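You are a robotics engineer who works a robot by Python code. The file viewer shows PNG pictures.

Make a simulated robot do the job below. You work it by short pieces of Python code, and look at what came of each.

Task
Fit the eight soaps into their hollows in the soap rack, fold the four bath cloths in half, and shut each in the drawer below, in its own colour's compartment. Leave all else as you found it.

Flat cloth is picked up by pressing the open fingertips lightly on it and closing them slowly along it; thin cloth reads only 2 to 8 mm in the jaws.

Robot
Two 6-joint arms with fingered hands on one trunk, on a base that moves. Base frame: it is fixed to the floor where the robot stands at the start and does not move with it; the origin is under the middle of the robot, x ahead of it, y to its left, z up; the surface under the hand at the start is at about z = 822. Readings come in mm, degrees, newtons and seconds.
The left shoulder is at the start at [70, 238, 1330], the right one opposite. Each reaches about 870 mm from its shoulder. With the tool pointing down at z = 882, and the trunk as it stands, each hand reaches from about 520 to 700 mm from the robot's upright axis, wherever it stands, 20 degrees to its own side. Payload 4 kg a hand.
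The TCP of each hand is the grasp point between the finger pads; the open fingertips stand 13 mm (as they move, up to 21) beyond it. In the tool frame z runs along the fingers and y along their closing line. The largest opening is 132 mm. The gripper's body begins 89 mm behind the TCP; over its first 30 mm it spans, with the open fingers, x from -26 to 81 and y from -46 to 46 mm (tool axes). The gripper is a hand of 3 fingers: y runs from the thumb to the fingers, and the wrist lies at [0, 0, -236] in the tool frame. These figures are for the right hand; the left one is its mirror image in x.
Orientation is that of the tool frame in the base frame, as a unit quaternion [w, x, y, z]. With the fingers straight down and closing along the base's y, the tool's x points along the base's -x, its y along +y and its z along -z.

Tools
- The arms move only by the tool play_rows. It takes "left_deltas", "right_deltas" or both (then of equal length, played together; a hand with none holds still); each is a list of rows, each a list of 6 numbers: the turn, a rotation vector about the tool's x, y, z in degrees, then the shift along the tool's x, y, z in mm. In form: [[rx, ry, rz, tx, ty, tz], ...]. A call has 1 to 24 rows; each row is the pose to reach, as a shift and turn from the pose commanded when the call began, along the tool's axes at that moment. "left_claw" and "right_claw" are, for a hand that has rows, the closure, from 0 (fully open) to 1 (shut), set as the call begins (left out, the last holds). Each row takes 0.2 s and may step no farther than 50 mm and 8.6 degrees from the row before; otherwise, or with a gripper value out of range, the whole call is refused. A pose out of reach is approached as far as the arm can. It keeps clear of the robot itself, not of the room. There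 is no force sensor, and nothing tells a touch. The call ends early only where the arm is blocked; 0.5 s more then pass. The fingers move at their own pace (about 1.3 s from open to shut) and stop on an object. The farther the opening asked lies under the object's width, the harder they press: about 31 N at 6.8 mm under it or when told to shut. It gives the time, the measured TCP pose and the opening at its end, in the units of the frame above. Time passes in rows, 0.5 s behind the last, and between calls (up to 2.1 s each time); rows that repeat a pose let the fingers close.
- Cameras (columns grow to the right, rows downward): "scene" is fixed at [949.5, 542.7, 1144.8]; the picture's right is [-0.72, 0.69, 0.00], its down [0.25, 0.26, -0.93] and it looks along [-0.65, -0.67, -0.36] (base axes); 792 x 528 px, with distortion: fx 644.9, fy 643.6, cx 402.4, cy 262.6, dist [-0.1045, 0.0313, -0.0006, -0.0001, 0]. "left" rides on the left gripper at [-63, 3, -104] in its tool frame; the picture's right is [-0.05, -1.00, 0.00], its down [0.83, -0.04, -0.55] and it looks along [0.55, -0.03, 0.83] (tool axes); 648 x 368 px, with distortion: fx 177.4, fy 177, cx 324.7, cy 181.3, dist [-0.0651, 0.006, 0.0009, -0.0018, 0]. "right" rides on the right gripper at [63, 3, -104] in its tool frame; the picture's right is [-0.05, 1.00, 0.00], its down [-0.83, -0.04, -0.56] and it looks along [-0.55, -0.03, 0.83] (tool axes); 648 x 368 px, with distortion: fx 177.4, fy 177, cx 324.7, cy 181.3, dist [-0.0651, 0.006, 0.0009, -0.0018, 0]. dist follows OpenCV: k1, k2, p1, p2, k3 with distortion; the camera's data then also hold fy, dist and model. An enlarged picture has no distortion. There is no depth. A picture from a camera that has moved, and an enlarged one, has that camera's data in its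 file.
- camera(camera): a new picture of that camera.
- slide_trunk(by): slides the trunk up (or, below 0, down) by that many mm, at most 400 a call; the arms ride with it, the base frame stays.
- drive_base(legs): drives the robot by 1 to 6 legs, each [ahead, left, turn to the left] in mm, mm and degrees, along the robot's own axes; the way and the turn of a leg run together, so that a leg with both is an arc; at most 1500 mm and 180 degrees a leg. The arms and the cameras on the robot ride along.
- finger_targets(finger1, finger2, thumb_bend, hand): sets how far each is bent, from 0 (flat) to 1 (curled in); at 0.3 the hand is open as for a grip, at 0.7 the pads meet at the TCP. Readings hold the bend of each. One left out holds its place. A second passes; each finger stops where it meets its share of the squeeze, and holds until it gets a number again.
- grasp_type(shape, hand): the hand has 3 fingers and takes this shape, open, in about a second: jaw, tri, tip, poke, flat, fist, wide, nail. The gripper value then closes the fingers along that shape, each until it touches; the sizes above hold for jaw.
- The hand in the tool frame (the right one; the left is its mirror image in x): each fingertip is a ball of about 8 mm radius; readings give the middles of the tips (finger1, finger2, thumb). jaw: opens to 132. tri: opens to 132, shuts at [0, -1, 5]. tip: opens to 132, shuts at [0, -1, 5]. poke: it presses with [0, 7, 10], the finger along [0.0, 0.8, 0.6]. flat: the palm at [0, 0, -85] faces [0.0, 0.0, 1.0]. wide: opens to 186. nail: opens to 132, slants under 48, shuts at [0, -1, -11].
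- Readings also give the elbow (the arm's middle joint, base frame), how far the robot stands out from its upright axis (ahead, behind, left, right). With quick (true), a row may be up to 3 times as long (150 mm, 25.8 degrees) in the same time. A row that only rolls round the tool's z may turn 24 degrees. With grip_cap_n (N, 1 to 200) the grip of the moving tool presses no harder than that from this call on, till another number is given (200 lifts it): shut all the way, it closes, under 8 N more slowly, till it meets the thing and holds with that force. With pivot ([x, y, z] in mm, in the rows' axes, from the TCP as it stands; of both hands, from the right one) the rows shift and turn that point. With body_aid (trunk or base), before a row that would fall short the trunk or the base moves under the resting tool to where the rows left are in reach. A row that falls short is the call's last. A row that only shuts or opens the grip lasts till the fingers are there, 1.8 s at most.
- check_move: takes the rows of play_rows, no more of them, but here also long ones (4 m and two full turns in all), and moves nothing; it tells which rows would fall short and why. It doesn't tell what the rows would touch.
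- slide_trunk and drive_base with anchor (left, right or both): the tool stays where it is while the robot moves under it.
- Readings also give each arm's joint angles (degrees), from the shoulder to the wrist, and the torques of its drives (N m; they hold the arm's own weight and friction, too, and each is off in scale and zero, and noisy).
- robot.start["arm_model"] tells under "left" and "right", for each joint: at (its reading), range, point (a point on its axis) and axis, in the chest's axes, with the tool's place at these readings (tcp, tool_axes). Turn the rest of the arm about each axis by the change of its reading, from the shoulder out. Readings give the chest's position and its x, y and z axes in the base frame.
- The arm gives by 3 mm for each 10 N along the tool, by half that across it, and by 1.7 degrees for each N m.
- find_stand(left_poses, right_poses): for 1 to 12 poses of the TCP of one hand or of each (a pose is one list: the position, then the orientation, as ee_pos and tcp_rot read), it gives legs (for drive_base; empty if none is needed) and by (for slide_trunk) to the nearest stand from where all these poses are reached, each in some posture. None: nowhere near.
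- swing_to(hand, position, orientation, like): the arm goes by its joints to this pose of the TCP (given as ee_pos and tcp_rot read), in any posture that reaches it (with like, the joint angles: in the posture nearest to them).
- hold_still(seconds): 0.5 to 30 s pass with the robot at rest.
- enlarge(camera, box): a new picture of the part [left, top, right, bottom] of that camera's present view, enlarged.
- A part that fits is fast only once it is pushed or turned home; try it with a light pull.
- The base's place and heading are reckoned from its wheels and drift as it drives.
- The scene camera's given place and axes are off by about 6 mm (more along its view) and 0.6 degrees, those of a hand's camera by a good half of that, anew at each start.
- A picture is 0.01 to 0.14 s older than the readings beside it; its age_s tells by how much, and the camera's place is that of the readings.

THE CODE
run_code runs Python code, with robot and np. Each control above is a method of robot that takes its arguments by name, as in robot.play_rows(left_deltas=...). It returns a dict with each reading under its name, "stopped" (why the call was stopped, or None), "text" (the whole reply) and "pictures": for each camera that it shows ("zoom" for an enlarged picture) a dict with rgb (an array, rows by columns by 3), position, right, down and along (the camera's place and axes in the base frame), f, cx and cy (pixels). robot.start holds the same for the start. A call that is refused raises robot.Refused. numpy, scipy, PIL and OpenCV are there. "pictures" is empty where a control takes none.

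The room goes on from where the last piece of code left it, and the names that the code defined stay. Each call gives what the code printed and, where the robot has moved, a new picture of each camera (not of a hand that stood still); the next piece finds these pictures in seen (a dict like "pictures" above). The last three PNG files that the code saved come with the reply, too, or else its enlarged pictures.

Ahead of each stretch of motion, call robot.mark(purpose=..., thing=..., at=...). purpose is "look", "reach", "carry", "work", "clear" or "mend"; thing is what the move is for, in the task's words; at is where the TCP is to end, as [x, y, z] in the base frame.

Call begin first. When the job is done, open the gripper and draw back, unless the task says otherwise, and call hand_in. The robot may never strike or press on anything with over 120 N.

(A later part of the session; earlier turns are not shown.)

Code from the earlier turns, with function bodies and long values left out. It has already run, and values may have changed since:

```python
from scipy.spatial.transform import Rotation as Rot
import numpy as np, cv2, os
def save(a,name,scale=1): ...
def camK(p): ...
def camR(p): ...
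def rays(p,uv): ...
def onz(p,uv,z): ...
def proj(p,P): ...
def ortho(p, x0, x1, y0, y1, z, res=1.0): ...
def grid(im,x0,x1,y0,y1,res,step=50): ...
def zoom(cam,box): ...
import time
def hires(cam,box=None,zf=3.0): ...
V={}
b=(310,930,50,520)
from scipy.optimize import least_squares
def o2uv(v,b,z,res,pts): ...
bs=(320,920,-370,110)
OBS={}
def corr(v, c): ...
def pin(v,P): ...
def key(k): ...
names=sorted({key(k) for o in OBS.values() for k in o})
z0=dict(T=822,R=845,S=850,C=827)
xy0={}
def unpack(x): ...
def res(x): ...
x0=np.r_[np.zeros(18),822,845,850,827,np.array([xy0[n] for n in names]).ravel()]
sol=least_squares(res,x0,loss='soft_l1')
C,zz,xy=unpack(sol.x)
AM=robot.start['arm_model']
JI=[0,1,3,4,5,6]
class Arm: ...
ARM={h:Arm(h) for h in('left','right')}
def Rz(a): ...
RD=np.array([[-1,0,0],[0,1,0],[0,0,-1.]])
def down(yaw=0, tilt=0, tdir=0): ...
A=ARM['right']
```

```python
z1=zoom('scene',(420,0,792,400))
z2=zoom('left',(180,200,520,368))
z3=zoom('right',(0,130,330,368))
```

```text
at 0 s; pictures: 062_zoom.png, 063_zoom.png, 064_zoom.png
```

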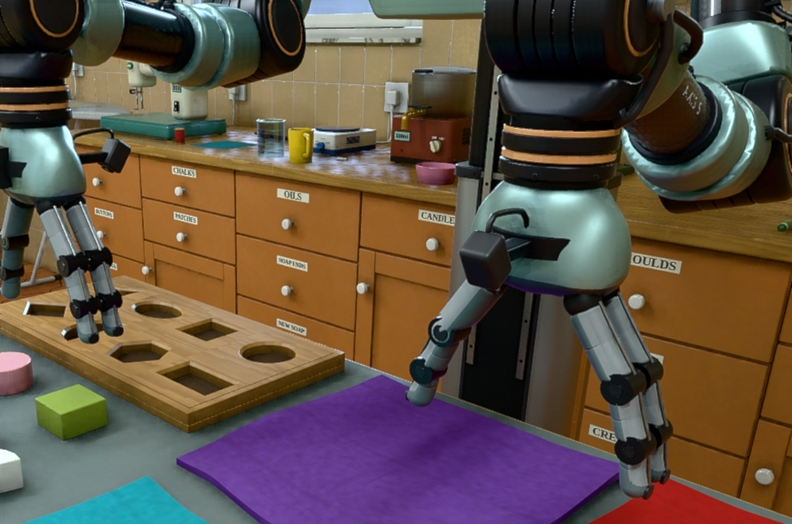

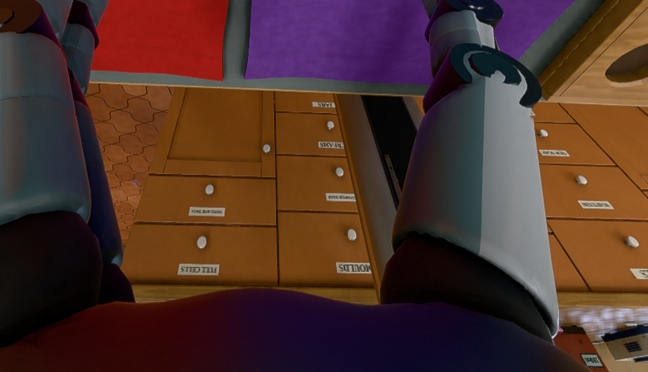

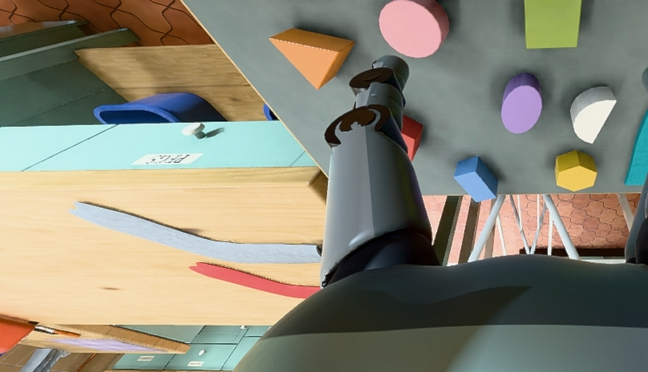

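```python
CAL={'scene':C['s0'].copy(),'right':C['r0'].copy(),'left':C['l0'].copy()}
def cv(p,cam=None): return corr(p,CAL[cam or p['cam']])
def tri(*obs):
    A=np.zeros((3,3));b=np.zeros(3); L=[]
    for v,uv in obs:
        r=rays(v,uv)[0]; M=np.eye(3)-np.outer(r,r); A+=M; b+=M@v['position']; L.append((M,v['position']))
    P=np.linalg.solve(A,b); return P,[round(float(np.linalg.norm(M@(P-o))),1) for M,o in L]
def onplane(v,uv,axis,val):
    r=rays(v,uv); o=np.asarray(v['position'],float); return o+r*((val-o[axis])/r[:,axis])[:,None]
a=cv(z1,'scene'); b_=cv(z2,'left'); c_=cv(z3,'right')
print('MOULDS knob',tri((a,(637,301)),(b_,(352,235))))
print('column strip mid on y=0',onplane(a,[(492,380)],1,0),onplane(b_,[(385,97)],1,0))
print('strip left edge',tri((a,(530,420)),(b_,(362,97))))
print('floor at cabinet end',onz(b_,[(168,95)],0))
print('bench right',onz(c_,[(80,48),(215,45)],0),onz(c_,[(0,170),(320,165)],822))
```

```text
MOULDS knob (array([-546.59,   13.  ,  678.7 ]), [0.6, 0.6])
column strip mid on y=0 [[-62.94   0.   663.02]] [[-48.1    0.   537.43]]
strip left edge (array([289.72, 222.35, 799.57]), [10.7, 10.7])
floor at cabinet end [[-802.02  809.77    0.  ]]
bench right [[  926.81 -2294.66     0.  ]
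 [  946.2  -1596.89     0.  ]] [[ 818.57 -869.29  822.  ]
 [ 827.53 -363.66  822.  ]]
at 0 s; pictures: none, as the robot has not moved
```

```python
from scipy.spatial.transform import Slerp
ST=dict(robot.start)
def q2R(q): return Rot.from_quat([q[1],q[2],q[3],q[0]]).as_matrix()
def R2q(R): q=Rot.from_matrix(R).as_quat(); return [float(q[3]),float(q[0]),float(q[1]),float(q[2])]
def pose(h): return np.array(ST[h+'_ee_pos'],float),q2R(ST[h+'_tcp_rot'])
def joints(h): return np.array(ST[h+'_joint angles'])[JI]
def chest(): 
    R=np.array(ST['chest axes']).T; U,_,Vt=np.linalg.svd(R); return np.array(ST['chest position'],float),U@Vt
def yaw_of(R): return float(np.degrees(np.arctan2(-R[0,1],R[1,1])))
LOG=[]
def upd(r,show=True):
    ST.update({k:v for k,v in r.items() if k!='pictures'}); LOG.append({k:v for k,v in r.items() if k not in('pictures',)})
    if r.get('stopped'): print('STOPPED:',r['stopped'])
    return r
def status(hs=('left','right')):
    for h in hs:
        p,R=pose(h); print(h,p,'yaw %.1f'%yaw_of(R),'z',np.round(R[:,2],3),'gap',ST[h+'_finger_gap'],'q',joints(h))
    print('t',ST['time_s'],'base',ST['robot x, y, heading'],'chest z',ST['chest position'][2])
def dense(p0,R0,wps,n=40):
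    P=[np.array(p0,float)];Rs=[R0]
    for p,R in wps:
        pa,Ra=P[-1],Rs[-1]; p=pa if p is None else np.array(p,float); R=Ra if R is None else R
        rv=Rot.from_matrix(Ra.T@R).as_rotvec()
        for s in np.linspace(0,1,n+1)[1:]:
            P.append(pa+(p-pa)*s); Rs.append(Ra@Rot.from_rotvec(rv*s).as_matrix())
    return np.array(P),Rot.from_matrix(np.array(Rs))
def cost(P,Rs,v,w):
    d=np.linalg.norm(np.diff(P,axis=0),axis=1)/v; a=np.degrees((Rs[:-1].inv()*Rs[1:]).magnitude())/w
    return np.r_[0,np.cumsum(np.maximum(d,a)+1e-9)]
def prof(N,ease=1.5):
    k=np.arange(N)+.5; w=np.minimum(1,np.minimum(k+.5,N-k+.5)/(ease+1)); return np.cumsum(w)/w.sum(),w.sum()
def sample(P,Rs,c,fr):
    t=np.clip(fr*c[-1],0,c[-1]); return [(np.array([np.interp(x,c,P[:,i]) for i in range(3)]),r.as_matrix()) for x,r in zip(t,Slerp(c,Rs)(t))]
CMD={}
def start_pose(h): return CMD.get(h) or pose(h)
def plan(paths,v=45,w=8.0,N=None,ease=1.5):
    D={h:dense(*start_pose(h),wps) for h,wps in paths.items()}; Cc={h:cost(*D[h],v,w) for h in D}
    T=max(c[-1] for c in Cc.values())
    n=N or 1
    while prof(n,ease)[1]<T-1e-6: n+=1
    fr=prof(n,ease)[0]
    return {h:sample(*D[h],Cc[h],fr) for h in D}
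def to_rows(p0,R0,seq):
    return [[*np.round(np.degrees(Rot.from_matrix(R0.T@R).as_rotvec()),3).tolist(),*np.round(R0.T@(p-p0),2).tolist()] for p,R in seq]
def simik(h,seq,q=None,ch=None,verbose=True):
    cp,cR=ch or chest(); q=joints(h) if q is None else q; a=ARM[h]; worst=0; mm=np.full(6,999.); mj=0; out=[]
    for p,R in seq:
        q2,e=a.ik(cR.T@(p-cp),cR.T@R,q); worst=max(worst,e); mj=max(mj,np.abs(q2-q).max()) if out else 0; q=q2; mm=np.minimum(mm,a.margin(q)); out.append(q)
    if verbose: print(h,'n',len(seq),'ik err %.1f'%worst,'margins',mm.round(0),'max step %.0f'%mj,'end q',q.round(0))
    return q,worst,mm
def check(seqs):
    kw={h+'_deltas':to_rows(*start_pose(h),s[-1::-int(np.ceil(len(s)/24))][::-1]) for h,s in seqs.items()}
    r=robot.check_move(**kw); print(r['text'][:700]); return r
def play(seqs,claw=None,keep=False,**kw):
    n=len(next(iter(seqs.values()))); k=int(np.ceil(n/24)); cuts=np.linspace(0,n,k+1).round().astype(int); r=None
    st={h:start_pose(h) for h in seqs}
    for a,b in zip(cuts[:-1],cuts[1:]):
        args={h+'_deltas':to_rows(*st[h],s[a:b]) for h,s in seqs.items()}
        if claw and a==0: args.update({h+'_claw':float(c) for h,c in claw.items()})
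        r=upd(robot.play_rows(**args,**kw))
        st={h:s[b-1] for h,s in seqs.items()}
        if r.get('stopped'): 
            for h in seqs: CMD.pop(h,None)
            return r
    for h in seqs:
        if keep: CMD[h]=st[h]
        else: CMD.pop(h,None)
        p,R=pose(h); e=p-st[h][0]; ea=np.degrees(Rot.from_matrix(R@st[h][1].T).as_rotvec())
        print(h,'at',p,'err',e.round(1),ea.round(1),'gap',ST[h+'_finger_gap'])
    return r
pl=plan({'left':[((370,340,925),down(-100)),((200,340,905),down(-195))]},w=8.4,ease=1)
simik('left',pl['left']); check(pl)
```

```text
left n 25 ik err 54.6 margins [ 14.  40.   0. 111.   0.  86.] max step 18 end q [-52.  82. 144.  50. -66. -51.]
left hand would fall short: row 11, 12, 13 (row 11: the arm can't take that pose from this posture; short by 5.0 mm and 3.0 degrees; the last pose is in reach with the trunk moved by 50.0 mm; with body_aid the robot looks for a place from which the rows are in reach)
left fingertips at the last pose, as now bent (base frame): [[168.0, 272.0, 900.0], [192.0, 266.0, 900.0], [219.0, 413.0, 901.0]]
at 0 s; pictures: scene
```

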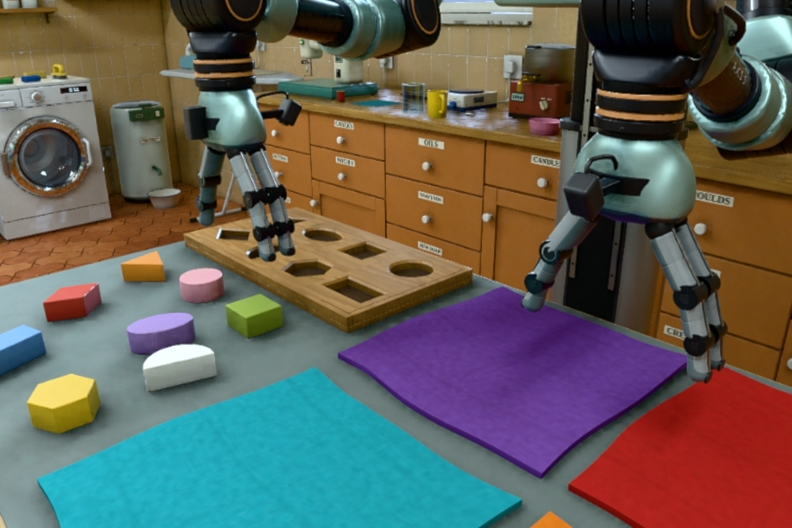

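```python
for mid,end in [(((440,380,915),down(-105,14,0)),((250,400,890),down(-210,12,0))),
                (((430,400,905),down(-105,12,20)),((230,420,885),down(-210,8,10))),
                (((430,420,905),down(-105,12,20)),((230,450,885),down(-215,5,10)))]:
    pl=plan({'left':[mid,end]},w=8.5,ease=1); simik('left',pl['left'])
    p,R=end; print('cam',np.array(p)+R@[-63,3,-104], R@[.55,-.03,.83])
```

```text
left n 26 ik err 167.0 margins [ 12.  40.   6. 102.   2.  86.] max step 16 end q [-54.  88. 138.  62. -47. -80.]
cam [173.54 428.9  980.07] [ 0.65 -0.25 -0.71]
left n 26 ik err 206.0 margins [ 8. 40.  5. 94.  2. 86.] max step 24 end q [-58. 100. 139.  70. -36. -80.]
cam [160.17 446.47 981.  ] [ 0.6  -0.23 -0.76]
left n 27 ik err 188.9 margins [17. 40. 11. 93.  2. 76.] max step 15 end q [-49.  81. 133.  71. -54. -96.]
cam [167.92 482.13 984.54] [ 0.54 -0.28 -0.79]
at 0 s; pictures: none, as the robot has not moved
```

```python
for mid,end in [(((430,320,905),down(-100,14,0)),((250,295,885),down(-205,6,0))),
                (((430,320,900),down(-100,14,0)),((240,290,880),down(-205,3,0))),
                (((430,320,905),down(-105,14,0)),((250,285,890),down(-215,5,0)))]:
    pl=plan({'left':[mid,end]},w=8.5,ease=1); q,_,_=simik('left',pl['left'])
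    p,R=end; print('cam',np.array(p)+R@[-63,3,-104], R@[.55,-.03,.83],'elbow',ARM['left'].fk(q,True)[2][2]+chest()[0])
```

```text
left n 26 ik err 0.0 margins [ 29.  39.   3. 132.   2.  86.] max step 8 end q [-37.  38. 141.  27. -91. -86.]
cam [181.08 318.91 982.33] [ 0.6  -0.21 -0.77] elbow [ -58.44  434.26 1110.48]
left n 26 ik err 0.0 margins [ 30.  39.   3. 131.   2.  82.] max step 9 end q [-36.  33. 141.  25. -96. -90.]
cam [176.27 313.91 980.8 ] [ 0.55 -0.21 -0.8 ] elbow [ -63.25  412.09 1095.21]
left n 27 ik err 0.0 margins [ 31.  39.   2. 132.   2.  71.] max step 9 end q [ -35.   31.  142.   24.  -97. -101.]
cam [187.81 318.68 988.96] [ 0.54 -0.29 -0.79] elbow [ -60.76  404.99 1088.76]
at 0 s; pictures: none, as the robot has not moved
```

```python
pl=plan({'left':[((430,320,908),down(-100,14,0)),((250,295,887),down(-205,6,0))]},w=8.5,ease=1)
robot.mark(purpose='look',thing='the drawer and the room for the base under the table',at=[250,295,887])
r=play(pl); status()
```

```text
left at [249.9 295.  886.2] err [-0.1  0.  -0.8] [ 0.2 -0.3 -0.3] gap 131.8
left [249.9 295.  886.2] yaw 154.8 z [ 0.11  0.   -0.99] gap 131.8 q [-38.1  38.9 142.2  26.5 -90.6 -85.6]
right [619.2 -50.4 928.4] yaw -0.1 z [-0. -0. -1.] gap 132.0 q [ 47.  -20.1  50.5 -13.8 -99.  -77.2]
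t 6.7 base [-2.0, -0.8, -0.1] chest z 1329.8
at 7 s; pictures: scene, left
```

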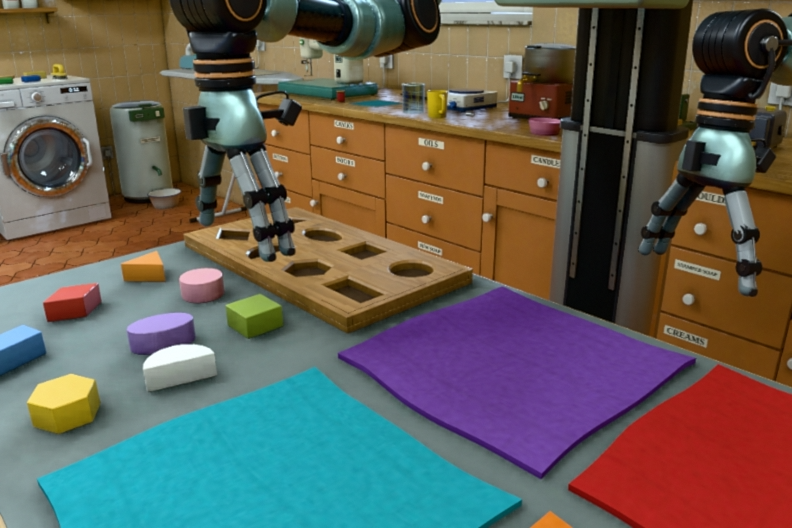

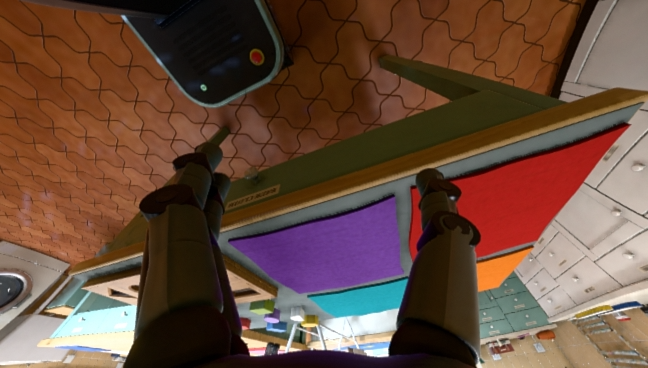

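```python
V['l1']=hires('left',(0,0,648,330),3.0)
v=cv(V['l1'])
def planeview(p,O,U,Vv,nu,nv):
    uu,vv=np.meshgrid(np.arange(nu),np.arange(nv))
    P=np.array(O,float)+uu.reshape(-1,1)*np.array(U,float)+vv.reshape(-1,1)*np.array(Vv,float)
    uv,Pc=pin(p,P); uv[Pc[:,2]<1]=-100
    return cv2.remap(p['rgb'],uv[:,0].reshape(nv,nu).astype(np.float32),uv[:,1].reshape(nv,nu).astype(np.float32),cv2.INTER_CUBIC)
def gam(a,g=0.6): return (255*(a/255.)**g).astype(np.uint8)
b=(-300,900,-600,900)
save(grid(gam(ortho(v,*b,0,1.5)),*b,1.5,100),'a.png')
im=gam(planeview(v,(360,700,850),(0,-1,0),(0,0,-1),1100,350))
for y in range(-400,700,100): cv2.putText(im,str(y),(700-y-10,14),0,.4,(255,255,255)); cv2.line(im,(700-y,16),(700-y,24),(255,255,255))
for z in range(550,850,50): cv2.putText(im,'-'+str(z),(0,850-z+4),0,.4,(255,255,255))
save(im,'b.png')
z=zoom('left',(190,120,330,230)); save(gam(z['rgb'])[::-1,::-1],'c.png')
```

```text
at 7 s; pictures: a.png, b.png, c.png
```

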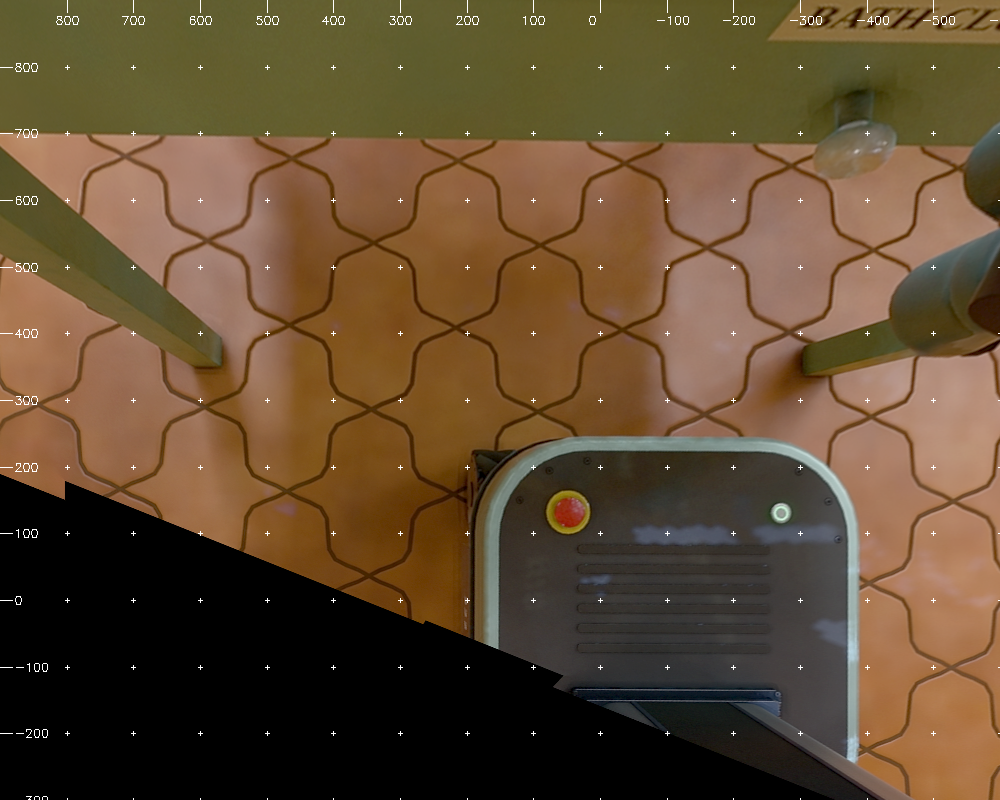

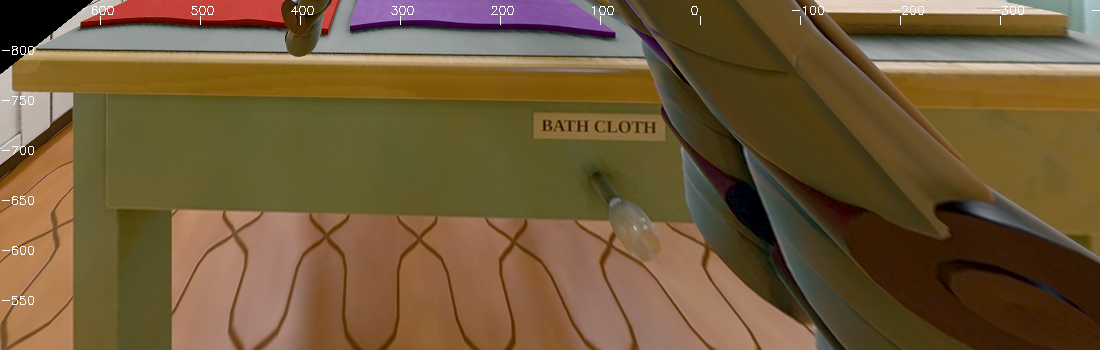

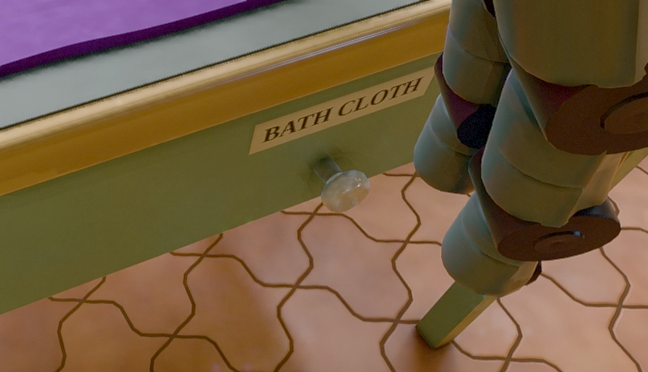

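```python
def rotm(a,deg):
    th=np.radians(deg); K=np.array([[0,-a[2],a[1]],[a[2],0,-a[0]],[-a[1],a[0],0]]); return np.eye(3)+np.sin(th)*K+(1-np.cos(th))*K@K
def ang(a,u,v):
    u=u-a*(a@u); v=v-a*(a@v); return np.degrees(np.arctan2(a@np.cross(u,v),u@v))
def pk2(a1,a2,u,v):
    c=a1@a2; al=(c*(a2@u)-a1@v)/(c*c-1); be=(c*(a1@v)-a2@u)/(c*c-1); n=np.cross(a1,a2)
    g2=(u@u-al*al-be*be-2*al*be*c)/(n@n)
    if g2<0: return []
    out=[]
    for s in(1,-1):
        z=al*a1+be*a2+s*np.sqrt(g2)*n; out.append((ang(a1,z,v),ang(a2,u,z)))
    return out
wrap=lambda a:(a+180)%360-180
for a in ARM.values():
    a.S=a.pt[1]; a.W=a.pt[4]; a.wt=a.R.T@(a.W-a.tcp)
    a.q4=np.linspace(2,160,400); a.d4=np.array([np.linalg.norm(a.pt[2]+rotm(a.ax[2],q-a.q0[2])@(a.W-a.pt[2])-a.S) for q in a.q4])
    i=int(np.argmax(a.d4)); a.q4=a.q4[i:]; a.d4=a.d4[i:]; print(a.q4[0],a.d4[0],a.wt)
def aik(h,p,R,qn=None):
    a=ARM[h]; W=p+R@a.wt; d=np.linalg.norm(W-a.S)
    if d>a.d4[0]: return None,-99
    q4=np.interp(-d,-a.d4,a.q4); R4=rotm(a.ax[2],q4-a.q0[2]); u=a.pt[2]+R4@(a.W-a.pt[2])-a.S; u*=d/np.linalg.norm(u)
    best=(None,-99)
    for t1,t2 in pk2(a.ax[0],a.ax[1],u,W-a.S):
        q1,q2=wrap(a.q0[0]+t1),wrap(a.q0[1]+t2)
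        if q2>90 or q2<-90: continue
        Ra=rotm(a.ax[0],t1)@rotm(a.ax[1],t2)@R4; M=Ra.T@R@a.R.T
        for t5,t6 in pk2(a.ax[3],a.ax[4],a.ax[5],M@a.ax[5]):
            q5,q6=wrap(a.q0[3]+t5),wrap(a.q0[4]+t6)
            if q6>0: continue
            M7=(rotm(a.ax[3],t5)@rotm(a.ax[4],t6)).T@M; t7=ang(a.ax[5],a.ax[4],M7@a.ax[4])
            q=np.array([q1,q2,q4,q5,q6,wrap(a.q0[5]+t7)]); m=a.margin(q); m[2]=min(m[2],(q4-18)*0.5); m=min(m.min(),(75-q2)*0.5)
            if m>best[1]: best=(q,m)
    return best
def reach(h,p,R,stand):
    x,y,hd,tz=stand; Rb=Rz(hd); c=np.array([x,y,1330+tz])+Rb@[6,2,0]
    return aik(h,Rb.T@(np.array(p,float)-c),Rb.T@R)
print(reach('right',*pose('right'),(-2,-.8,0,0)),joints('right'))
JOB={'green':((621,-29),-1,(408,-90),-1),'pink':((622,-152),0,(409,5),0),'orange':((646,-254),13.5,(405,-275),59.4),'purple':((718,-60),-14,(406,-184),-90.6),
     'white':((735,18),-15,(501,-185),-.6),'red':((758,-213),-22,(500,-281),55),'yellow':((838,6),-2,(502,-91),-30.6),'blue':((853,-132),-161.7,(504,3),-90.6)}
def score(st,ks):
    m=99
    for k in ks:
        a,ya,b,yb=JOB[k]
        for p,yy in(((*a,852),ya),((*a,905),ya),((*b,860),yb),((*b,905),yb)):
            m=min(m,reach('right',p,down(yy),st)[1])
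            if m<-12: return m
    return m
from scipy.optimize import minimize
def beststand(f,x0s,bounds):
    out=[]
    for x0 in x0s:
        r=minimize(lambda x:-f(x),x0,method='Nelder-Mead',bounds=bounds,options=dict(maxfev=350,initial_simplex=np.array([x0]+[np.array(x0)+e for e in np.diag([30,30,6,30])],float)))
        out.append((-r.fun,r.x))
    return max(out,key=lambda t:t[0])
bd=[(0,320),(-60,330),(-40,50),(-100,160)]
for ks in (list(JOB),['green','pink','orange','purple'],['white','red','yellow','blue']):
    print(ks,beststand(lambda s:score(s,ks),[(250,150,0,60),(200,100,15,60),(280,200,-15,80),(150,150,0,60)],bd))
```

```text
10.711779448621554 638.8440870559156 [   0.02    0.04 -236.3 ]
10.711779448621554 638.7859197379232 [   0.04   -0.08 -236.4 ]
(array([ 47.54, -19.9 ,  48.71, -13.51, -98.11, -76.8 ]), np.float64(3.097840676138702)) [ 47.  -20.1  50.5 -13.8 -99.  -77.2]
['green', 'pink', 'orange', 'purple', 'white', 'red', 'yellow', 'blue'] (np.float64(-12.000000000000085), array([171.91, 155.26,   1.47,  33.33]))
['green', 'pink', 'orange', 'purple'] (np.float64(12.056618032872255), array([221.97, 236.39,  -9.26, 159.41]))
['white', 'red', 'yellow', 'blue'] (np.float64(7.974241654035922), array([318.1 , 196.4 ,  -1.95, 160.  ]))
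at 7 s; pictures: none, as the robot has not moved
```

```python
def table(st,ks,h='right'):
    for k in ks:
        a,ya,b,yb=JOB[k]; o=[]
        for p,yy in(((*a,852),ya),((*a,905),ya),((*b,860),yb),((*b,905),yb)):
            q,m=reach(h,p,down(yy),st); o.append('%5.1f %s'%(m,'' if q is None else q.round(0).astype(int).tolist()))
        print(k,' | '.join(o))
def score2(st,ks):
    m=99
    for k in ks:
        a,ya,b,yb=JOB[k]
        for s in (0,.33,.66,1):
            p=np.array(a)*(1-s)+np.array(b)*s; yy=ya*(1-s)+yb*s
            for z in ((852,895) if s in(0,1) else (895,)):
                m=min(m,reach('right',(*p,z),down(yy),st)[1])
    return m
bd=[(0,275),(-60,320),(-40,50),(-100,150)]
for ks in (list(JOB),['green','pink','orange','purple'],['white','red','yellow','blue']):
    m,st=beststand(lambda s:score2(s,ks),[(240,180,0,110),(240,100,15,110),(240,220,-12,110)],bd); print(ks,m,st); table(st,ks)
```

```text
['green', 'pink', 'orange', 'purple', 'white', 'red', 'yellow', 'blue'] -2.9222619711890445 [233.78 129.29  11.23 149.9 ]
green  22.0 [-11, -1, 93, -1, -82, -78] |  21.8 [-13, -1, 104, -1, -92, -78] |  16.8 [-49, 3, 116, 2, -67, -76] |  13.1 [-53, 4, 126, 3, -73, -75]
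pink  27.4 [-15, 20, 93, 20, -78, -78] |  25.1 [-17, 25, 104, 24, -85, -73] |   1.9 [-47, -21, 113, -16, -65, -88] |  -4.5 [-51, -28, 123, -18, -70, -94]
orange  20.4 [-13, 34, 82, 35, -71, -97] |  16.7 [-17, 42, 94, 41, -75, -90] |   5.7 [-60, 48, 106, 33, -42, -120] |  -6.3 [-72, 66, 115, 28, -36, -97]
purple  28.9 [5, 6, 76, 6, -81, -66] |  23.8 [3, 7, 88, 7, -91, -65] |  11.9 [-54, 28, 113, 19, -58, 25] |   6.0 [-60, 37, 123, 20, -60, 34]
white  19.3 [11, -4, 68, -4, -80, -62] |  18.7 [9, -4, 81, -4, -90, -63] |  22.8 [-39, 29, 108, 24, -67, -69] |  18.8 [-43, 37, 117, 28, -70, -61]
red  21.4 [11, 24, 61, 24, -75, -68] |  23.8 [8, 27, 74, 27, -84, -64] |  13.7 [-44, 48, 100, 41, -53, -124] |   6.2 [-54, 63, 109, 45, -48, -111]
yellow   4.3 [38, 0, 27, 0, -65, -77] |  16.1 [31, 0, 50, 0, -81, -77] |  30.6 [-34, 8, 110, 6, -76, -45] |  24.3 [-36, 10, 120, 8, -83, -43]
blue  -2.9 [45, 13, 12, 11, -58, 68] |  14.3 [31, 15, 47, 13, -79, 73] |   9.3 [-31, -14, 108, -12, -77, 8] |   5.8 [-33, -17, 117, -15, -83, 4]
['green', 'pink', 'orange', 'purple'] 12.370214633879243 [212.85 236.33  -8.77 149.62]
green  18.1 [6, -5, 75, -5, -81, -96] |  17.3 [5, -6, 86, -6, -91, -97] |  31.1 [-30, 13, 108, 11, -77, -94] |  27.0 [-32, 16, 117, 14, -84, -91]
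pink  25.1 [11, 11, 68, 10, -79, -103] |  25.8 [9, 12, 80, 12, -89, -101] |  14.1 [-32, -9, 109, -8, -77, -102] |  11.8 [-34, -11, 119, -9, -84, -104]
orange  13.6 [24, 19, 45, 18, -72, -126] |  21.7 [19, 21, 61, 20, -83, -122] |  13.7 [-26, 43, 90, 43, -64, -158] |  11.1 [-32, 53, 99, 49, -63, -150]
purple  12.4 [29, -2, 43, -2, -72, -83] |  20.7 [25, -2, 60, -2, -84, -84] |  22.0 [-29, 31, 101, 29, -71, -2] |  18.2 [-33, 39, 110, 33, -74, 5]
['white', 'red', 'yellow', 'blue'] 7.117820389779254 [221.01  97.3   18.29 149.94]
white  23.0 [10, 0, 71, 0, -81, -57] |  23.0 [8, 0, 82, 0, -91, -57] |  22.8 [-43, 29, 110, 23, -65, -61] |  18.5 [-47, 38, 119, 27, -67, -52]
red  23.3 [5, 28, 66, 29, -74, -61] |  20.9 [1, 33, 78, 34, -81, -56] |  13.2 [-51, 49, 103, 39, -48, -114] |   4.0 [-62, 66, 112, 40, -42, -96]
yellow   8.2 [34, 4, 34, 4, -68, -73] |  18.1 [28, 5, 54, 4, -82, -73] |  30.0 [-36, 7, 111, 6, -75, -38] |  23.2 [-38, 9, 121, 7, -82, -36]
blue   7.1 [32, 17, 32, 16, -67, 74] |  17.5 [26, 20, 53, 18, -81, 78] |   9.6 [-31, -13, 108, -12, -77, 15] |   6.3 [-33, -17, 117, -14, -83, 11]
at 7 s; pictures: none, as the robot has not moved
```

```python
from scipy.ndimage import map_coordinates, gaussian_filter1d
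SO=['green','pink','orange','purple','white','red','yellow','blue']
PR={} # name -> value ; SG name -> prior (mean, sigma)
SG={}
def par(n,v,s=None):
    PR[n]=np.atleast_1d(np.array(v,float)); 
    if s is not None: SG[n]=(PR[n].copy(),np.broadcast_to(np.array(s,float),PR[n].shape).copy())
par('cam_scene',np.zeros(6),[.4,.4,.4,4,4,7]); par('cam_right',np.zeros(6),[.25,.25,.25,2,2,3]); par('cam_left',np.zeros(6),[.25,.25,.25,2,2,3])
for c in CAL: PR['cam_'+c]=CAL[c].copy()
par('zt',822,1.0); par('hr',19.5,3); par('hs',25,3); par('mouth',4.6,2)
par('rack',[454.5,-137.7,-0.8],[20,20,3]); par('racksz',[102,196.5],5)
DIM=dict(green=[45],pink=[25.3],orange=[57.5],purple=[33,20.3],white=[32.6],red=[35.2,25.5],yellow=[28.9],blue=[33,16.5])
POS=dict(green=[621.1,-29.4,-1],pink=[622,-151.5,0],orange=[645.9,-254.4,-16.3],purple=[718,-59,-14],white=[737.8,28.7,-105],red=[758,-212.5,12.2],yellow=[838,6.3,-2],blue=[853,-132.4,18.3])
HOL=dict(green=[-47,47,0],pink=[-47,141.5,0],orange=[-47,-139,-90],purple=[-47,-47,90],white=[47,-34,-90],red=[47,-142.5,90],yellow=[47,47,90],blue=[47,141.5,90])
for k in SO:
    par('dim_'+k,DIM[k],2); par('pos_'+k,POS[k],[30,30,20]); par('hol_'+k,HOL[k],[10,10,0.05])
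def shape(k,d,off=0):
    if k=='green': V_=np.array([[1,1],[-1,1],[-1,-1],[1,-1]])*d[0]/2
    elif k=='blue': V_=np.array([[1,1],[-1,1],[-1,-1],[1,-1]])*d
    elif k=='red': V_=np.array([[1,0],[0,1],[-1,0],[0,-1]])*d
    elif k in('yellow','orange','pink','purple'):
        n=dict(yellow=6,orange=3,pink=24,purple=24)[k]; a=np.arange(n)*2*np.pi/n
        V_=np.c_[np.cos(a),np.sin(a)]*(d[0]/np.sqrt(3) if k=='orange' else d)
    else:
        a=np.linspace(-np.pi/2,np.pi/2,13); V_=np.c_[np.cos(a),np.sin(a)]*d[0]
    V_=V_.astype(float)
    if off:
        e=np.roll(V_,-1,0)-V_; n=np.c_[e[:,1],-e[:,0]]; n/=np.linalg.norm(n,axis=1,keepdims=True); m=np.roll(n,1,0)
        V_=V_+off*(n+m)/(1+(n*m).sum(1))[:,None]
    return V_
def tf2(p,V_):
    c,s=np.cos(np.radians(p[2])),np.sin(np.radians(p[2])); return V_@np.array([[c,s],[-s,c]])+p[:2]
def verts(obj,pr):
    # returns top ring then bottom ring
    t,k=obj[0],obj[1]; zt=pr['zt'][0]; zr=zt+pr['hr'][0]
    if t=='rack':
        Q=tf2(pr['rack'],np.array([[1,1],[-1,1],[-1,-1],[1,-1]])*pr['racksz']); z1,z0_=zr,zt
    elif t=='hol':
        Q=tf2(pr['rack'],tf2(pr['hol_'+k],shape(k,pr['dim_'+k],pr['mouth'][0]))); z1,z0_=zr,zr
    elif t=='soap':
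        Q=tf2(pr['pos_'+k],shape(k,pr['dim_'+k])); z1,z0_=zt+pr['hs'][0],zt
    elif t=='free':  # obj=('free',k,param): x,y,yaw,ztop,tiltx,tilty
        p=pr[obj[2]]; Q=tf2([0,0,p[2]],shape(k,pr['dim_'+k])); n=len(Q)
        X=np.r_[np.c_[Q,np.zeros(n)],np.c_[Q,np.full(n,-pr['hs'][0])]]
        return X@Rot.from_rotvec(np.radians([p[4],p[5],0])).as_matrix().T+[p[0],p[1],p[3]]
    return np.r_[np.c_[Q,np.full(len(Q),z1)],np.c_[Q,np.full(len(Q),z0_)]]
def base_tf(b,piv):
    R=Rz(b[2]); piv=np.array([piv[0],piv[1],0.]); return R,piv-R@piv+[b[0],b[1],0]
STANDS={}
def vcam(vn,pr):
    v=V[vn]; c=pr['cam_'+v['cam']]
    if 'vw_'+vn in pr: c=c+pr['vw_'+vn]
    w=corr(v,c)
    if v.get('stand'):
        R,t=base_tf(pr['st_'+v['stand']],STANDS[v['stand']])
        w['position']=R@w['position']+t
        for a in('right','down','along'): w[a]=R@w[a]
    return w
def samples(obj,pr,o,step=2.0):
    X=verts(obj,pr); n=len(X)//2; out=[]
    for i in range(n):
        j=(i+1)%n; e=X[j]-X[i]; L=np.linalg.norm(e); nn=np.array([e[1],-e[0],0])/L
        vis=nn@(o-X[i])/np.linalg.norm(o-X[i])
        trim=min(2.0,L*0.2); m=max(1,int((L-2*trim)/(step*(3 if obj[0]=='rack' else 1)))); ss=(trim+(np.arange(m)+.5)/m*(L-2*trim))/L
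        front=vis>0
        if obj[0]=='hol':
            out+=[(i,j,s,0) for s in ss]
        else:
            if abs(vis)>0.06: out+=[(i,j,s,1 if front else 0) for s in ss]
            if vis>0.06: out+=[(i+n,j+n,s,2) for s in ss]
    if obj[0] in('soap','free'):
        vs=[np.array([X[(i+1)%n][1]-X[i][1],-(X[(i+1)%n][0]-X[i][0]),0])@(o-X[i])>0 for i in range(n)]
        for i in range(n):
            if vs[i]!=vs[i-1]: out+=[(i,i+n,s,3) for s in np.linspace(.2,.8,5)]
    return np.array(out)
def prep(v):
    if 'lab' not in v:
        v['lab']=cv2.GaussianBlur(cv2.cvtColor(v['rgb'],cv2.COLOR_RGB2LAB).astype(np.float32),(0,0),0.8)
    return v['lab']
def detect(vn,obj,pr,wmm,thr=1.5):
    v=vcam(vn,pr); lab=prep(V[vn]); S=samples(obj,pr,v['position']); X=verts(obj,pr)
    i,j,s=S[:,0].astype(int),S[:,1].astype(int),S[:,2:3]
    P=X[i]*(1-s)+X[j]*s; T=X[j]-X[i]; T/=np.linalg.norm(T,axis=1,keepdims=True)
    uv,Pc=pin(v,P); t=pin(v,P+T*.1)[0]-uv; t/=np.linalg.norm(t,axis=1,keepdims=True)+1e-12; nn=np.c_[t[:,1],-t[:,0]]
    ppm=v['f']/np.maximum(Pc[:,2],1); H,W=lab.shape[:2]
    w=int(np.ceil(max(3,wmm*np.median(ppm))))+2; d=np.arange(-w,w+.1,.5)
    ok=(Pc[:,2]>20)&(uv[:,0]>w+4)&(uv[:,0]<W-w-4)&(uv[:,1]>w+4)&(uv[:,1]<H-w-4)
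    if ok.sum()<3: return None
    G=uv[ok,None,None,:]+d[None,:,None,None]*nn[ok,None,None,:]+np.array([-2,-1,0,1,2.])[None,None,:,None]*t[ok,None,None,:]
    pf=np.stack([map_coordinates(lab[...,c],[G[...,1],G[...,0]],order=1).mean(2) for c in range(3)],-1)
    g=np.linalg.norm(gaussian_filter1d(pf,1.5,axis=1,order=1,mode='nearest')*[1,2,2],axis=2)*2
    pk=(g[:,1:-1]>=g[:,:-2])&(g[:,1:-1]>g[:,2:]); sc=np.where(pk,np.minimum(g[:,1:-1],12)**.7*np.exp(-.5*(d[1:-1]/(w*.6))**2),0)
    k=sc.argmax(1)+1; r=np.arange(len(k)); a,b,c=g[r,k-1],g[r,k],g[r,k+1]
    off=d[k]+.5*.5*(a-c)/np.minimum(a-2*b+c,-1e-9); good=(b>thr)&(sc.max(1)>0)&(pf[:,:,0].min(1)>3)
    if 'mask' in V[vn]: good&=V[vn]['mask'][uv[ok,1].astype(int),uv[ok,0].astype(int)]==0
    idx=np.where(ok)[0][good]
    if len(idx)<3: return None
    return dict(vn=vn,obj=obj,i=i[idx],j=j[idx],s=s[idx],kind=S[idx,3],uv=uv[idx]+off[good,None]*nn[idx],n=nn[idx],sig=np.hypot(0.35*ppm[idx],0.7)*np.where(S[idx,3]==1,1.5,1),ppm=ppm[idx])
def eres(D,pr,cams,vc):
    if D['obj'] not in vc: vc[D['obj']]=verts(D['obj'],pr)
    X=vc[D['obj']]; P=X[D['i']]*(1-D['s'])+X[D['j']]*D['s']
    return ((pin(cams[D['vn']],P)[0]-D['uv'])*D['n']).sum(1)/D['sig']
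def solve(Ds,free,extra=None,wt=0.35):
    x0=np.concatenate([PR[n] for n in free]); ix=np.cumsum([0]+[len(PR[n]) for n in free]); vns={D['vn'] for D in Ds}
    def f(x):
        pr=dict(PR); pr.update({n:x[a:b] for n,a,b in zip(free,ix[:-1],ix[1:])})
        cams={vn:vcam(vn,pr) for vn in vns}; vc={}
        e=np.concatenate([eres(D,pr,cams,vc) for D in Ds]); e=np.sign(e)*np.sqrt(np.log1p(e*e))*wt
        return np.concatenate([e]+[(pr[n]-SG[n][0])/SG[n][1] for n in free if n in SG]+([extra(pr,cams)] if extra else []))
    s=least_squares(f,x0,max_nfev=12,x_scale='jac')
    PR.update({n:s.x[a:b].copy() for n,a,b in zip(free,ix[:-1],ix[1:])})
    try: sd=np.sqrt(np.diag(np.linalg.inv(s.jac.T@s.jac)))
    except: sd=np.zeros(len(x0))
    return {n:sd[a:b] for n,a,b in zip(free,ix[:-1],ix[1:])}
def fit(sets,free,ws=(3,1.5,1.0),old=(),extra=None):
    for w in ws:
        Ds=[D for vn,objs in sets.items() for o in objs for D in [detect(vn,o,PR,w)] if D]
        sd=solve(Ds+list(old),free,extra)
    cams={vn:vcam(vn,PR) for vn in sets}
    for vn in sets:
        e=np.concatenate([eres(D,PR,cams,{})*D['sig']/D['ppm'] for D in Ds if D['vn']==vn]+[[0]]); print(vn,'n',len(e),'median |e| mm %.2f'%np.median(np.abs(e)),'in0.5 %.2f'%np.mean(np.abs(e)<.5))
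    return Ds,sd
def overlay(vn,objs,Ds=(),crop=True,maxw=1100,flip=False,pad=40):
    v=vcam(vn,PR); im=v['rgb'].copy(); allp=[]
    for o in objs:
        X=verts(o,PR); uv,Pc=pin(v,X); S=samples(o,PR,v['position'])
        for i,j in {(int(a),int(b)) for a,b in S[:,:2]}:
            if min(Pc[i,2],Pc[j,2])>10: cv2.line(im,tuple((uv[i]*16).astype(int).tolist()),tuple((uv[j]*16).astype(int).tolist()),(0,255,255),1,cv2.LINE_AA,4)
        allp.append(uv[Pc[:,2]>10])
    if crop:
        a=np.concatenate(allp); l,t=np.maximum(a.min(0)-pad,0).astype(int); r,b=(a.max(0)+pad).astype(int); im=im[t:b,l:r]
    s=min(1,maxw/im.shape[1],900/im.shape[0])
    if s<1: im=cv2.resize(im,None,fx=s,fy=s,interpolation=cv2.INTER_AREA)
    return im[::-1,::-1] if flip else im
RACK=[('rack','')]+[('hol',k) for k in SO]
sets={'s0':[o for o in RACK if o[1] not in('white',)]+[('soap',k) for k in SO],'r0':[('rack','')]+[('hol',k) for k in('blue','yellow','white','red')]+[('soap',k) for k in SO],
      'l0':[o for o in RACK if o[1] not in('white','red')]}
free=[n for n in PR]
t=time.time(); Ds0,sd=fit(sets,free,ws=(2.5,1.5,1.0)); print(time.time()-t)
for n in free: print(n,PR[n],sd[n].round(1))
save(overlay('s0',sets['s0']),'a.png'); save(overlay('r0',sets['r0'][5:]+sets['r0'][1:5]),'b.png')
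```

```text
s0 n 1665 median |e| mm 0.12 in0.5 0.94
r0 n 1054 median |e| mm 0.09 in0.5 0.92
l0 n 524 median |e| mm 0.16 in0.5 0.94
33.394821882247925
cam_scene [ 0.02  0.19  0.27  3.43  1.07 -2.83] [0.  0.1 0.1 2.  1.1 3.3]
cam_right [ 0.15 -0.38 -0.24 -0.5   0.23 -2.56] [0.1 0.1 0.1 1.7 1.4 1.4]
cam_left [-0.22 -0.03 -0.09  0.4  -2.38  4.65] [0.1 0.1 0.1 1.6 1.4 1.5]
zt [822.54] [0.9]
hr [19.05] [0.2]
hs [24.4] [0.2]
mouth [4.31] [0.1]
rack [ 454.4  -137.88   -0.74] [1.9 2.  0.2]
racksz [103.03 197.03] [0.5 1.1]
dim_green [45.29] [0.3]
pos_green [621.66 -29.04  -0.91] [1.6 1.6 0.5]
hol_green [-47.04  46.79   0.  ] [0.4 0.5 0. ]
dim_pink [26.05] [0.2]
pos_pink [ 622.22 -149.72    2.96] [1.7 2.  6.6]
hol_pink [-47.16 141.54  -0.  ] [0.5 0.9 0. ]
dim_orange [58.68] [0.5]
pos_orange [ 646.75 -254.35  -16.78] [1.9 2.5 0.4]
hol_orange [ -47.07 -141.59  -90.  ] [0.5 1.  0. ]
dim_purple [34.14 21.01] [0.3 0.2]
pos_purple [716.4  -60.32 -15.2 ] [1.7 1.8 1.1]
hol_purple [-47.15 -47.47  90.  ] [0.4 0.6 0. ]
dim_white [32.94] [0.3]
pos_white [ 738.63   29.57 -105.52] [1.7 1.6 0.6]
hol_white [ 47.38 -34.74 -90.  ] [0.6 0.4 0. ]
dim_red [34.94 24.33] [0.3 0.3]
pos_red [ 759.16 -210.99   11.07] [2.  2.3 0.8]
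hol_red [  47.76 -142.67   89.99] [0.5 0.8 0. ]
dim_yellow [29.18] [0.2]
pos_yellow [839.02   7.24  -3.27] [2.  1.7 1. ]
hol_yellow [47.37 46.72 90.  ] [0.4 0.5 0. ]
dim_blue [33.33 17.14] [0.2 0.2]
pos_blue [ 854.23 -132.17   18.05] [2.2 2.1 0.6]
hol_blue [ 47.45 141.25  90.  ] [0.4 0.8 0. ]
at 7 s; pictures: a.png, b.png
```

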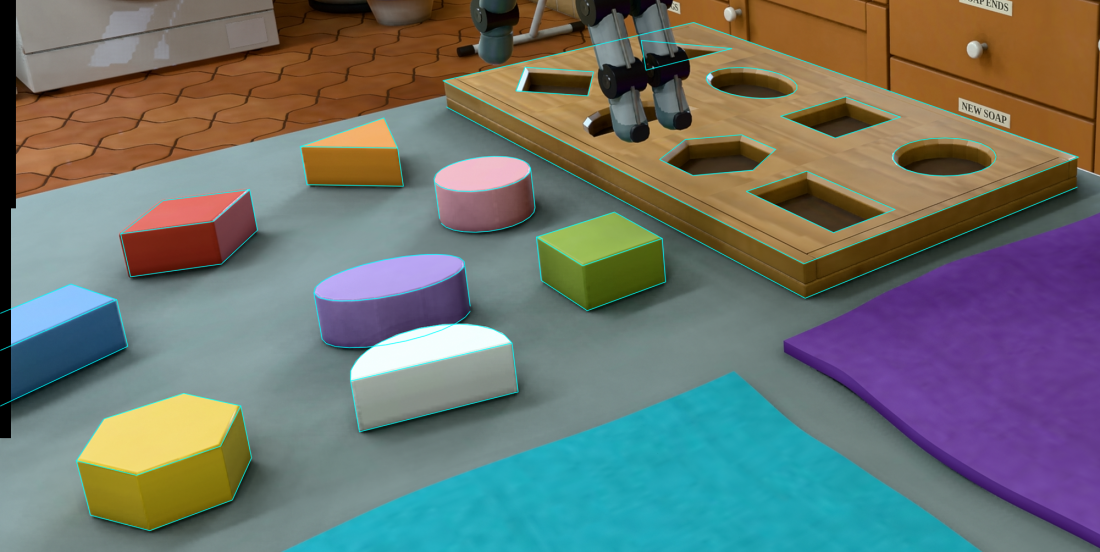

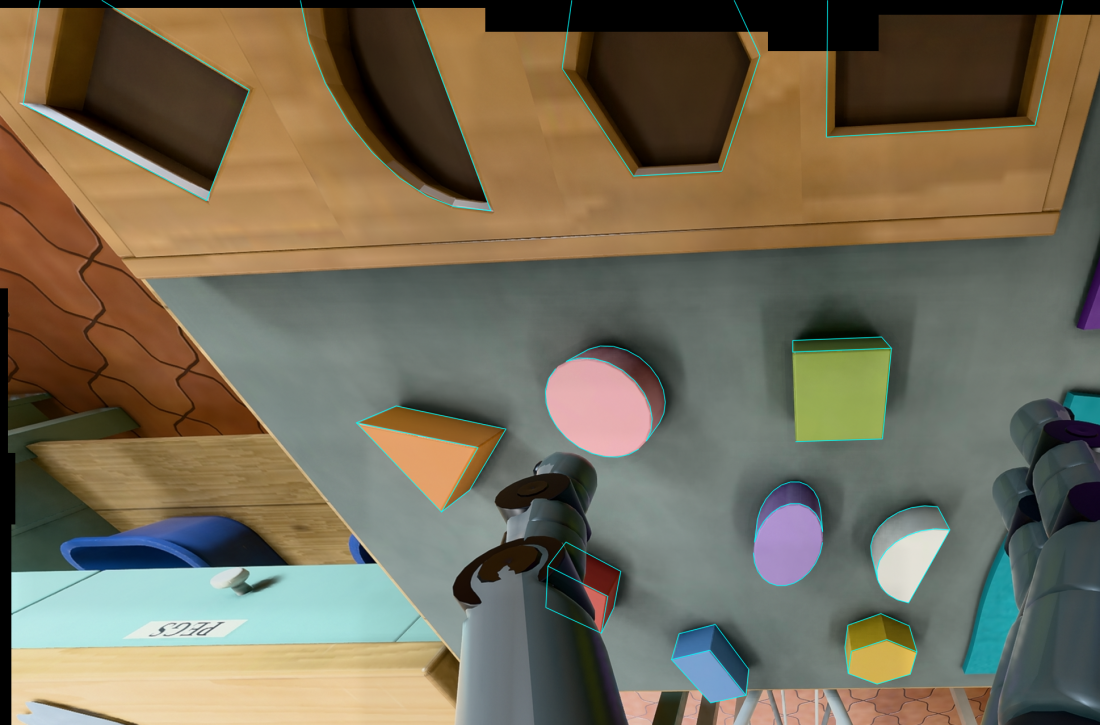

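```python
for c in CAL: CAL[c]=PR['cam_'+c].copy()
z=zoom('left',(230,280,430,368)); save(z['rgb'][::-1,::-1],'a.png',1.5)
JOB.update(red=((759,-211),-133,(500,-281),-55),blue=((854,-132),-162,(504,3),-90.7),green=((622,-29),-91,(408,-90),-90.7),pink=((622,-150),-90,(409,4),-90),orange=((647,-254),-107,(405,-279),-60.7))
for st in [(262,150,6,130),(270,160,5,125),(255,130,10,130)]:
    print(st,score2(st,['white','yellow','red','blue']))
table((262,150,6,130),['white','yellow','red','blue'])
for st in [(200,220,-5,130),(190,200,0,130),(180,190,2,130),(180,215,-3,130)]:
    print(st,score2(st,['purple','green','pink','orange']))
table((190,200,0,130),['purple','green','pink','orange'])
```

```text
(262, 150, 6, 130) 2.6586061998578714
(270, 160, 5, 125) 2.371202533900501
(255, 130, 10, 130) 1.5768287547048203
white  15.5 [8, -8, 76, -8, -84, -67] |  14.3 [7, -9, 87, -9, -94, -69] |  21.6 [-40, 32, 112, 26, -69, -71] |  16.8 [-44, 41, 121, 30, -71, -62]
yellow  12.8 [31, -3, 44, -3, -75, -79] |  19.2 [27, -4, 59, -3, -87, -80] |  28.9 [-36, 8, 115, 6, -79, -50] |  19.7 [-38, 10, 124, 8, -86, -48]
red  24.6 [10, 22, 67, 22, -79, 41] |  24.9 [8, 25, 79, 25, -88, 44] |  11.5 [-46, 52, 104, 43, -54, -16] |   1.6 [-58, 72, 112, 47, -44, 2]
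blue   9.5 [34, 10, 37, 9, -72, 69] |  18.4 [29, 12, 55, 10, -85, 71] |   6.1 [-34, -17, 113, -14, -78, 0] |   1.5 [-37, -22, 122, -17, -84, -5]
(200, 220, -5, 130) 7.740463976136965
(190, 200, 0, 130) 4.496556796085429
(180, 190, 2, 130) 4.012696508410713
(180, 215, -3, 130) 7.843551926009738
purple  19.1 [23, 3, 56, 2, -79, -77] |  25.0 [20, 3, 69, 3, -90, -77] |  19.1 [-38, 37, 109, 31, -68, 13] |  13.7 [-43, 48, 118, 35, -68, 22]
green  21.9 [3, -1, 82, -1, -86, 1] |  19.6 [2, -1, 93, -1, -95, 1] |  29.8 [-36, 14, 114, 12, -78, 7] |  20.7 [-38, 18, 123, 14, -85, 11]
pink  29.5 [4, 16, 79, 16, -83, -3] |  22.9 [2, 19, 89, 19, -92, 0] |  12.2 [-35, -11, 114, -9, -79, -5] |   9.2 [-37, -14, 124, -11, -86, -8]
orange  21.6 [13, 26, 61, 26, -77, 5] |  22.6 [10, 30, 74, 29, -86, 9] |  10.9 [-41, 53, 99, 48, -55, -21] |   1.7 [-53, 72, 107, 54, -46, -6]
at 7 s; pictures: a.png
```

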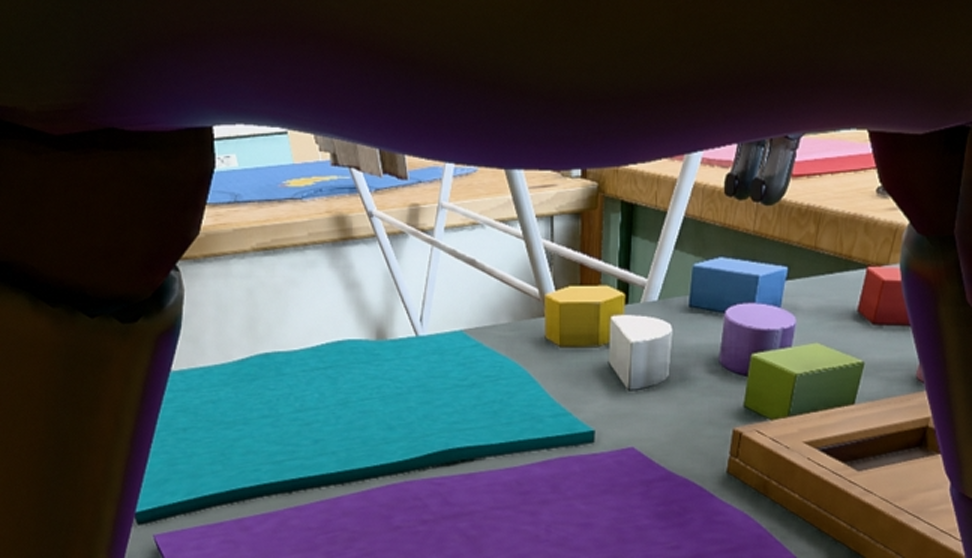

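```python
zz_=cv(z,'left'); H,W=z['rgb'].shape[:2]
un=lambda u,v_:(W-1-u/1.5,H-1-v_/1.5)
c_=cv(z3,'right')
for A_,B_ in [([un(545,295),un(515,170)],[(548,197),(578,258)]),([un(650,300),un(693,152)],[(500,197),(470,260)])]:
    r=rays(c_,B_); n=np.cross(r[0],r[1])
    for uv in A_:
        d=rays(zz_,uv)[0]; s=(n@(c_['position']-zz_['position']))/(n@d); print(zz_['position']+s*d)
print('right bench',tri((zz_,un(598,172)),(c_,(0,0)))[0]*0, onz(c_,[(150,170),(320,168)],880), onz(c_,[(150,170),(320,168)],850))
```

```text
[959.79 -16.57 826.36]
[951.21  10.8  903.45]
[ 961.2  -118.33  812.09]
[ 977.05 -157.56  900.19]
right bench [0. 0. 0.] [[ 754.09 -471.74  880.  ]
 [ 758.61 -280.23  880.  ]] [[ 792.51 -553.28  850.  ]
 [ 797.9  -324.87  850.  ]]
at 7 s; pictures: none, as the robot has not moved
```

```python
JOB.update(blue=((854,-132),18,(504,3),-90.7))
bd=[(0,270),(-60,320),(-12,12),(135,135)]
def bs(ks):
    f=lambda s:score2((*s,135),ks)
    out=[]
    for x0 in [(200,130,0),(240,220,-4)]:
        r=minimize(lambda x:-f(x),x0,method='Nelder-Mead',bounds=bd[:3],options=dict(maxfev=200,initial_simplex=np.array([x0]+[np.array(x0)+e for e in np.diag([25,30,5])],float))); out.append((round(-r.fun,1),r.x))
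    return max(out,key=lambda t:t[0])
for ks in (['white','purple','red','orange'],['green','pink','yellow','blue'],['white','purple','red','orange','green'],['pink','yellow','blue']):
    print(ks,bs(ks))
for st in [(200,130,0,135),(210,140,0,135)]: print(st,{k:round(score2(st,[k]),1) for k in JOB})
for st in [(265,215,0,135),(268,230,-3,125)]: print(st,{k:round(score2(st,[k]),1) for k in JOB})
```

```text
['white', 'purple', 'red', 'orange'] (np.float64(13.5), array([171.6 ,  65.14,  10.81]))
['green', 'pink', 'yellow', 'blue'] (np.float64(-99.0), array([200., 130.,   0.]))
['white', 'purple', 'red', 'orange', 'green'] (np.float64(12.6), array([166.54,  73.21,  10.44]))
['pink', 'yellow', 'blue'] (np.float64(-99.0), array([200., 130.,   0.]))
(200, 130, 0, 135) {'green': np.float64(10.1), 'pink': np.float64(-11.1), 'orange': np.float64(12.0), 'purple': np.float64(17.2), 'white': np.float64(8.9), 'red': np.float64(8.4), 'yellow': -99, 'blue': -99}
(210, 140, 0, 135) {'green': np.float64(11.3), 'pink': np.float64(-8.9), 'orange': np.float64(10.1), 'purple': np.float64(18.3), 'white': np.float64(9.5), 'red': np.float64(10.8), 'yellow': -99, 'blue': -99}
(265, 215, 0, 135) {'green': np.float64(14.0), 'pink': np.float64(13.8), 'orange': np.float64(-10.9), 'purple': np.float64(6.7), 'white': np.float64(15.0), 'red': np.float64(6.4), 'yellow': np.float64(7.1), 'blue': -99}
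(268, 230, -3, 125) {'green': np.float64(15.5), 'pink': np.float64(16.0), 'orange': -99, 'purple': np.float64(7.4), 'white': np.float64(14.7), 'red': np.float64(6.7), 'yellow': np.float64(6.4), 'blue': -99}
at 7 s; pictures: none, as the robot has not moved
```

```python
bd=[(0,280),(-60,320),(-15,15),(80,160)]
print(beststand(lambda s:score2(s,['green','pink','yellow','blue']),[(275,180,4,115),(275,200,0,100)],bd))
for st in [(280,190,2,120),(280,200,0,115),(275,185,4,125)]: print(st,{k:round(score2(st,[k]),1) for k in JOB})
for st in [(195,110,4,125),(200,125,2,125),(205,135,0,125)]: print(st,{k:round(score2(st,[k]),1) for k in JOB})
```

```text
(np.float64(9.599551299679206), array([274.85, 214.94,  -0.96,  93.96]))
(280, 190, 2, 120) {'green': np.float64(8.9), 'pink': np.float64(4.2), 'orange': -99, 'purple': np.float64(-0.3), 'white': np.float64(13.4), 'red': np.float64(-0.1), 'yellow': np.float64(16.0), 'blue': np.float64(8.8)}
(280, 200, 0, 115) {'green': np.float64(10.1), 'pink': np.float64(6.0), 'orange': -99, 'purple': np.float64(0.4), 'white': np.float64(13.2), 'red': np.float64(0.5), 'yellow': np.float64(15.2), 'blue': np.float64(9.0)}
(275, 185, 4, 125) {'green': np.float64(8.4), 'pink': np.float64(4.6), 'orange': -99, 'purple': np.float64(-0.6), 'white': np.float64(13.3), 'red': np.float64(-0.2), 'yellow': np.float64(15.8), 'blue': np.float64(10.0)}
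(195, 110, 4, 125) {'green': np.float64(11.0), 'pink': np.float64(-15.0), 'orange': np.float64(9.5), 'purple': np.float64(19.0), 'white': np.float64(10.4), 'red': np.float64(14.4), 'yellow': -99, 'blue': -99}
(200, 125, 2, 125) {'green': np.float64(11.0), 'pink': np.float64(-12.9), 'orange': np.float64(9.0), 'purple': np.float64(18.6), 'white': np.float64(9.9), 'red': np.float64(13.1), 'yellow': -99, 'blue': -99}
(205, 135, 0, 125) {'green': np.float64(10.3), 'pink': np.float64(-12.1), 'orange': np.float64(9.2), 'purple': np.float64(17.6), 'white': np.float64(8.9), 'red': np.float64(11.9), 'yellow': -99, 'blue': -99}
at 7 s; pictures: none, as the robot has not moved
```

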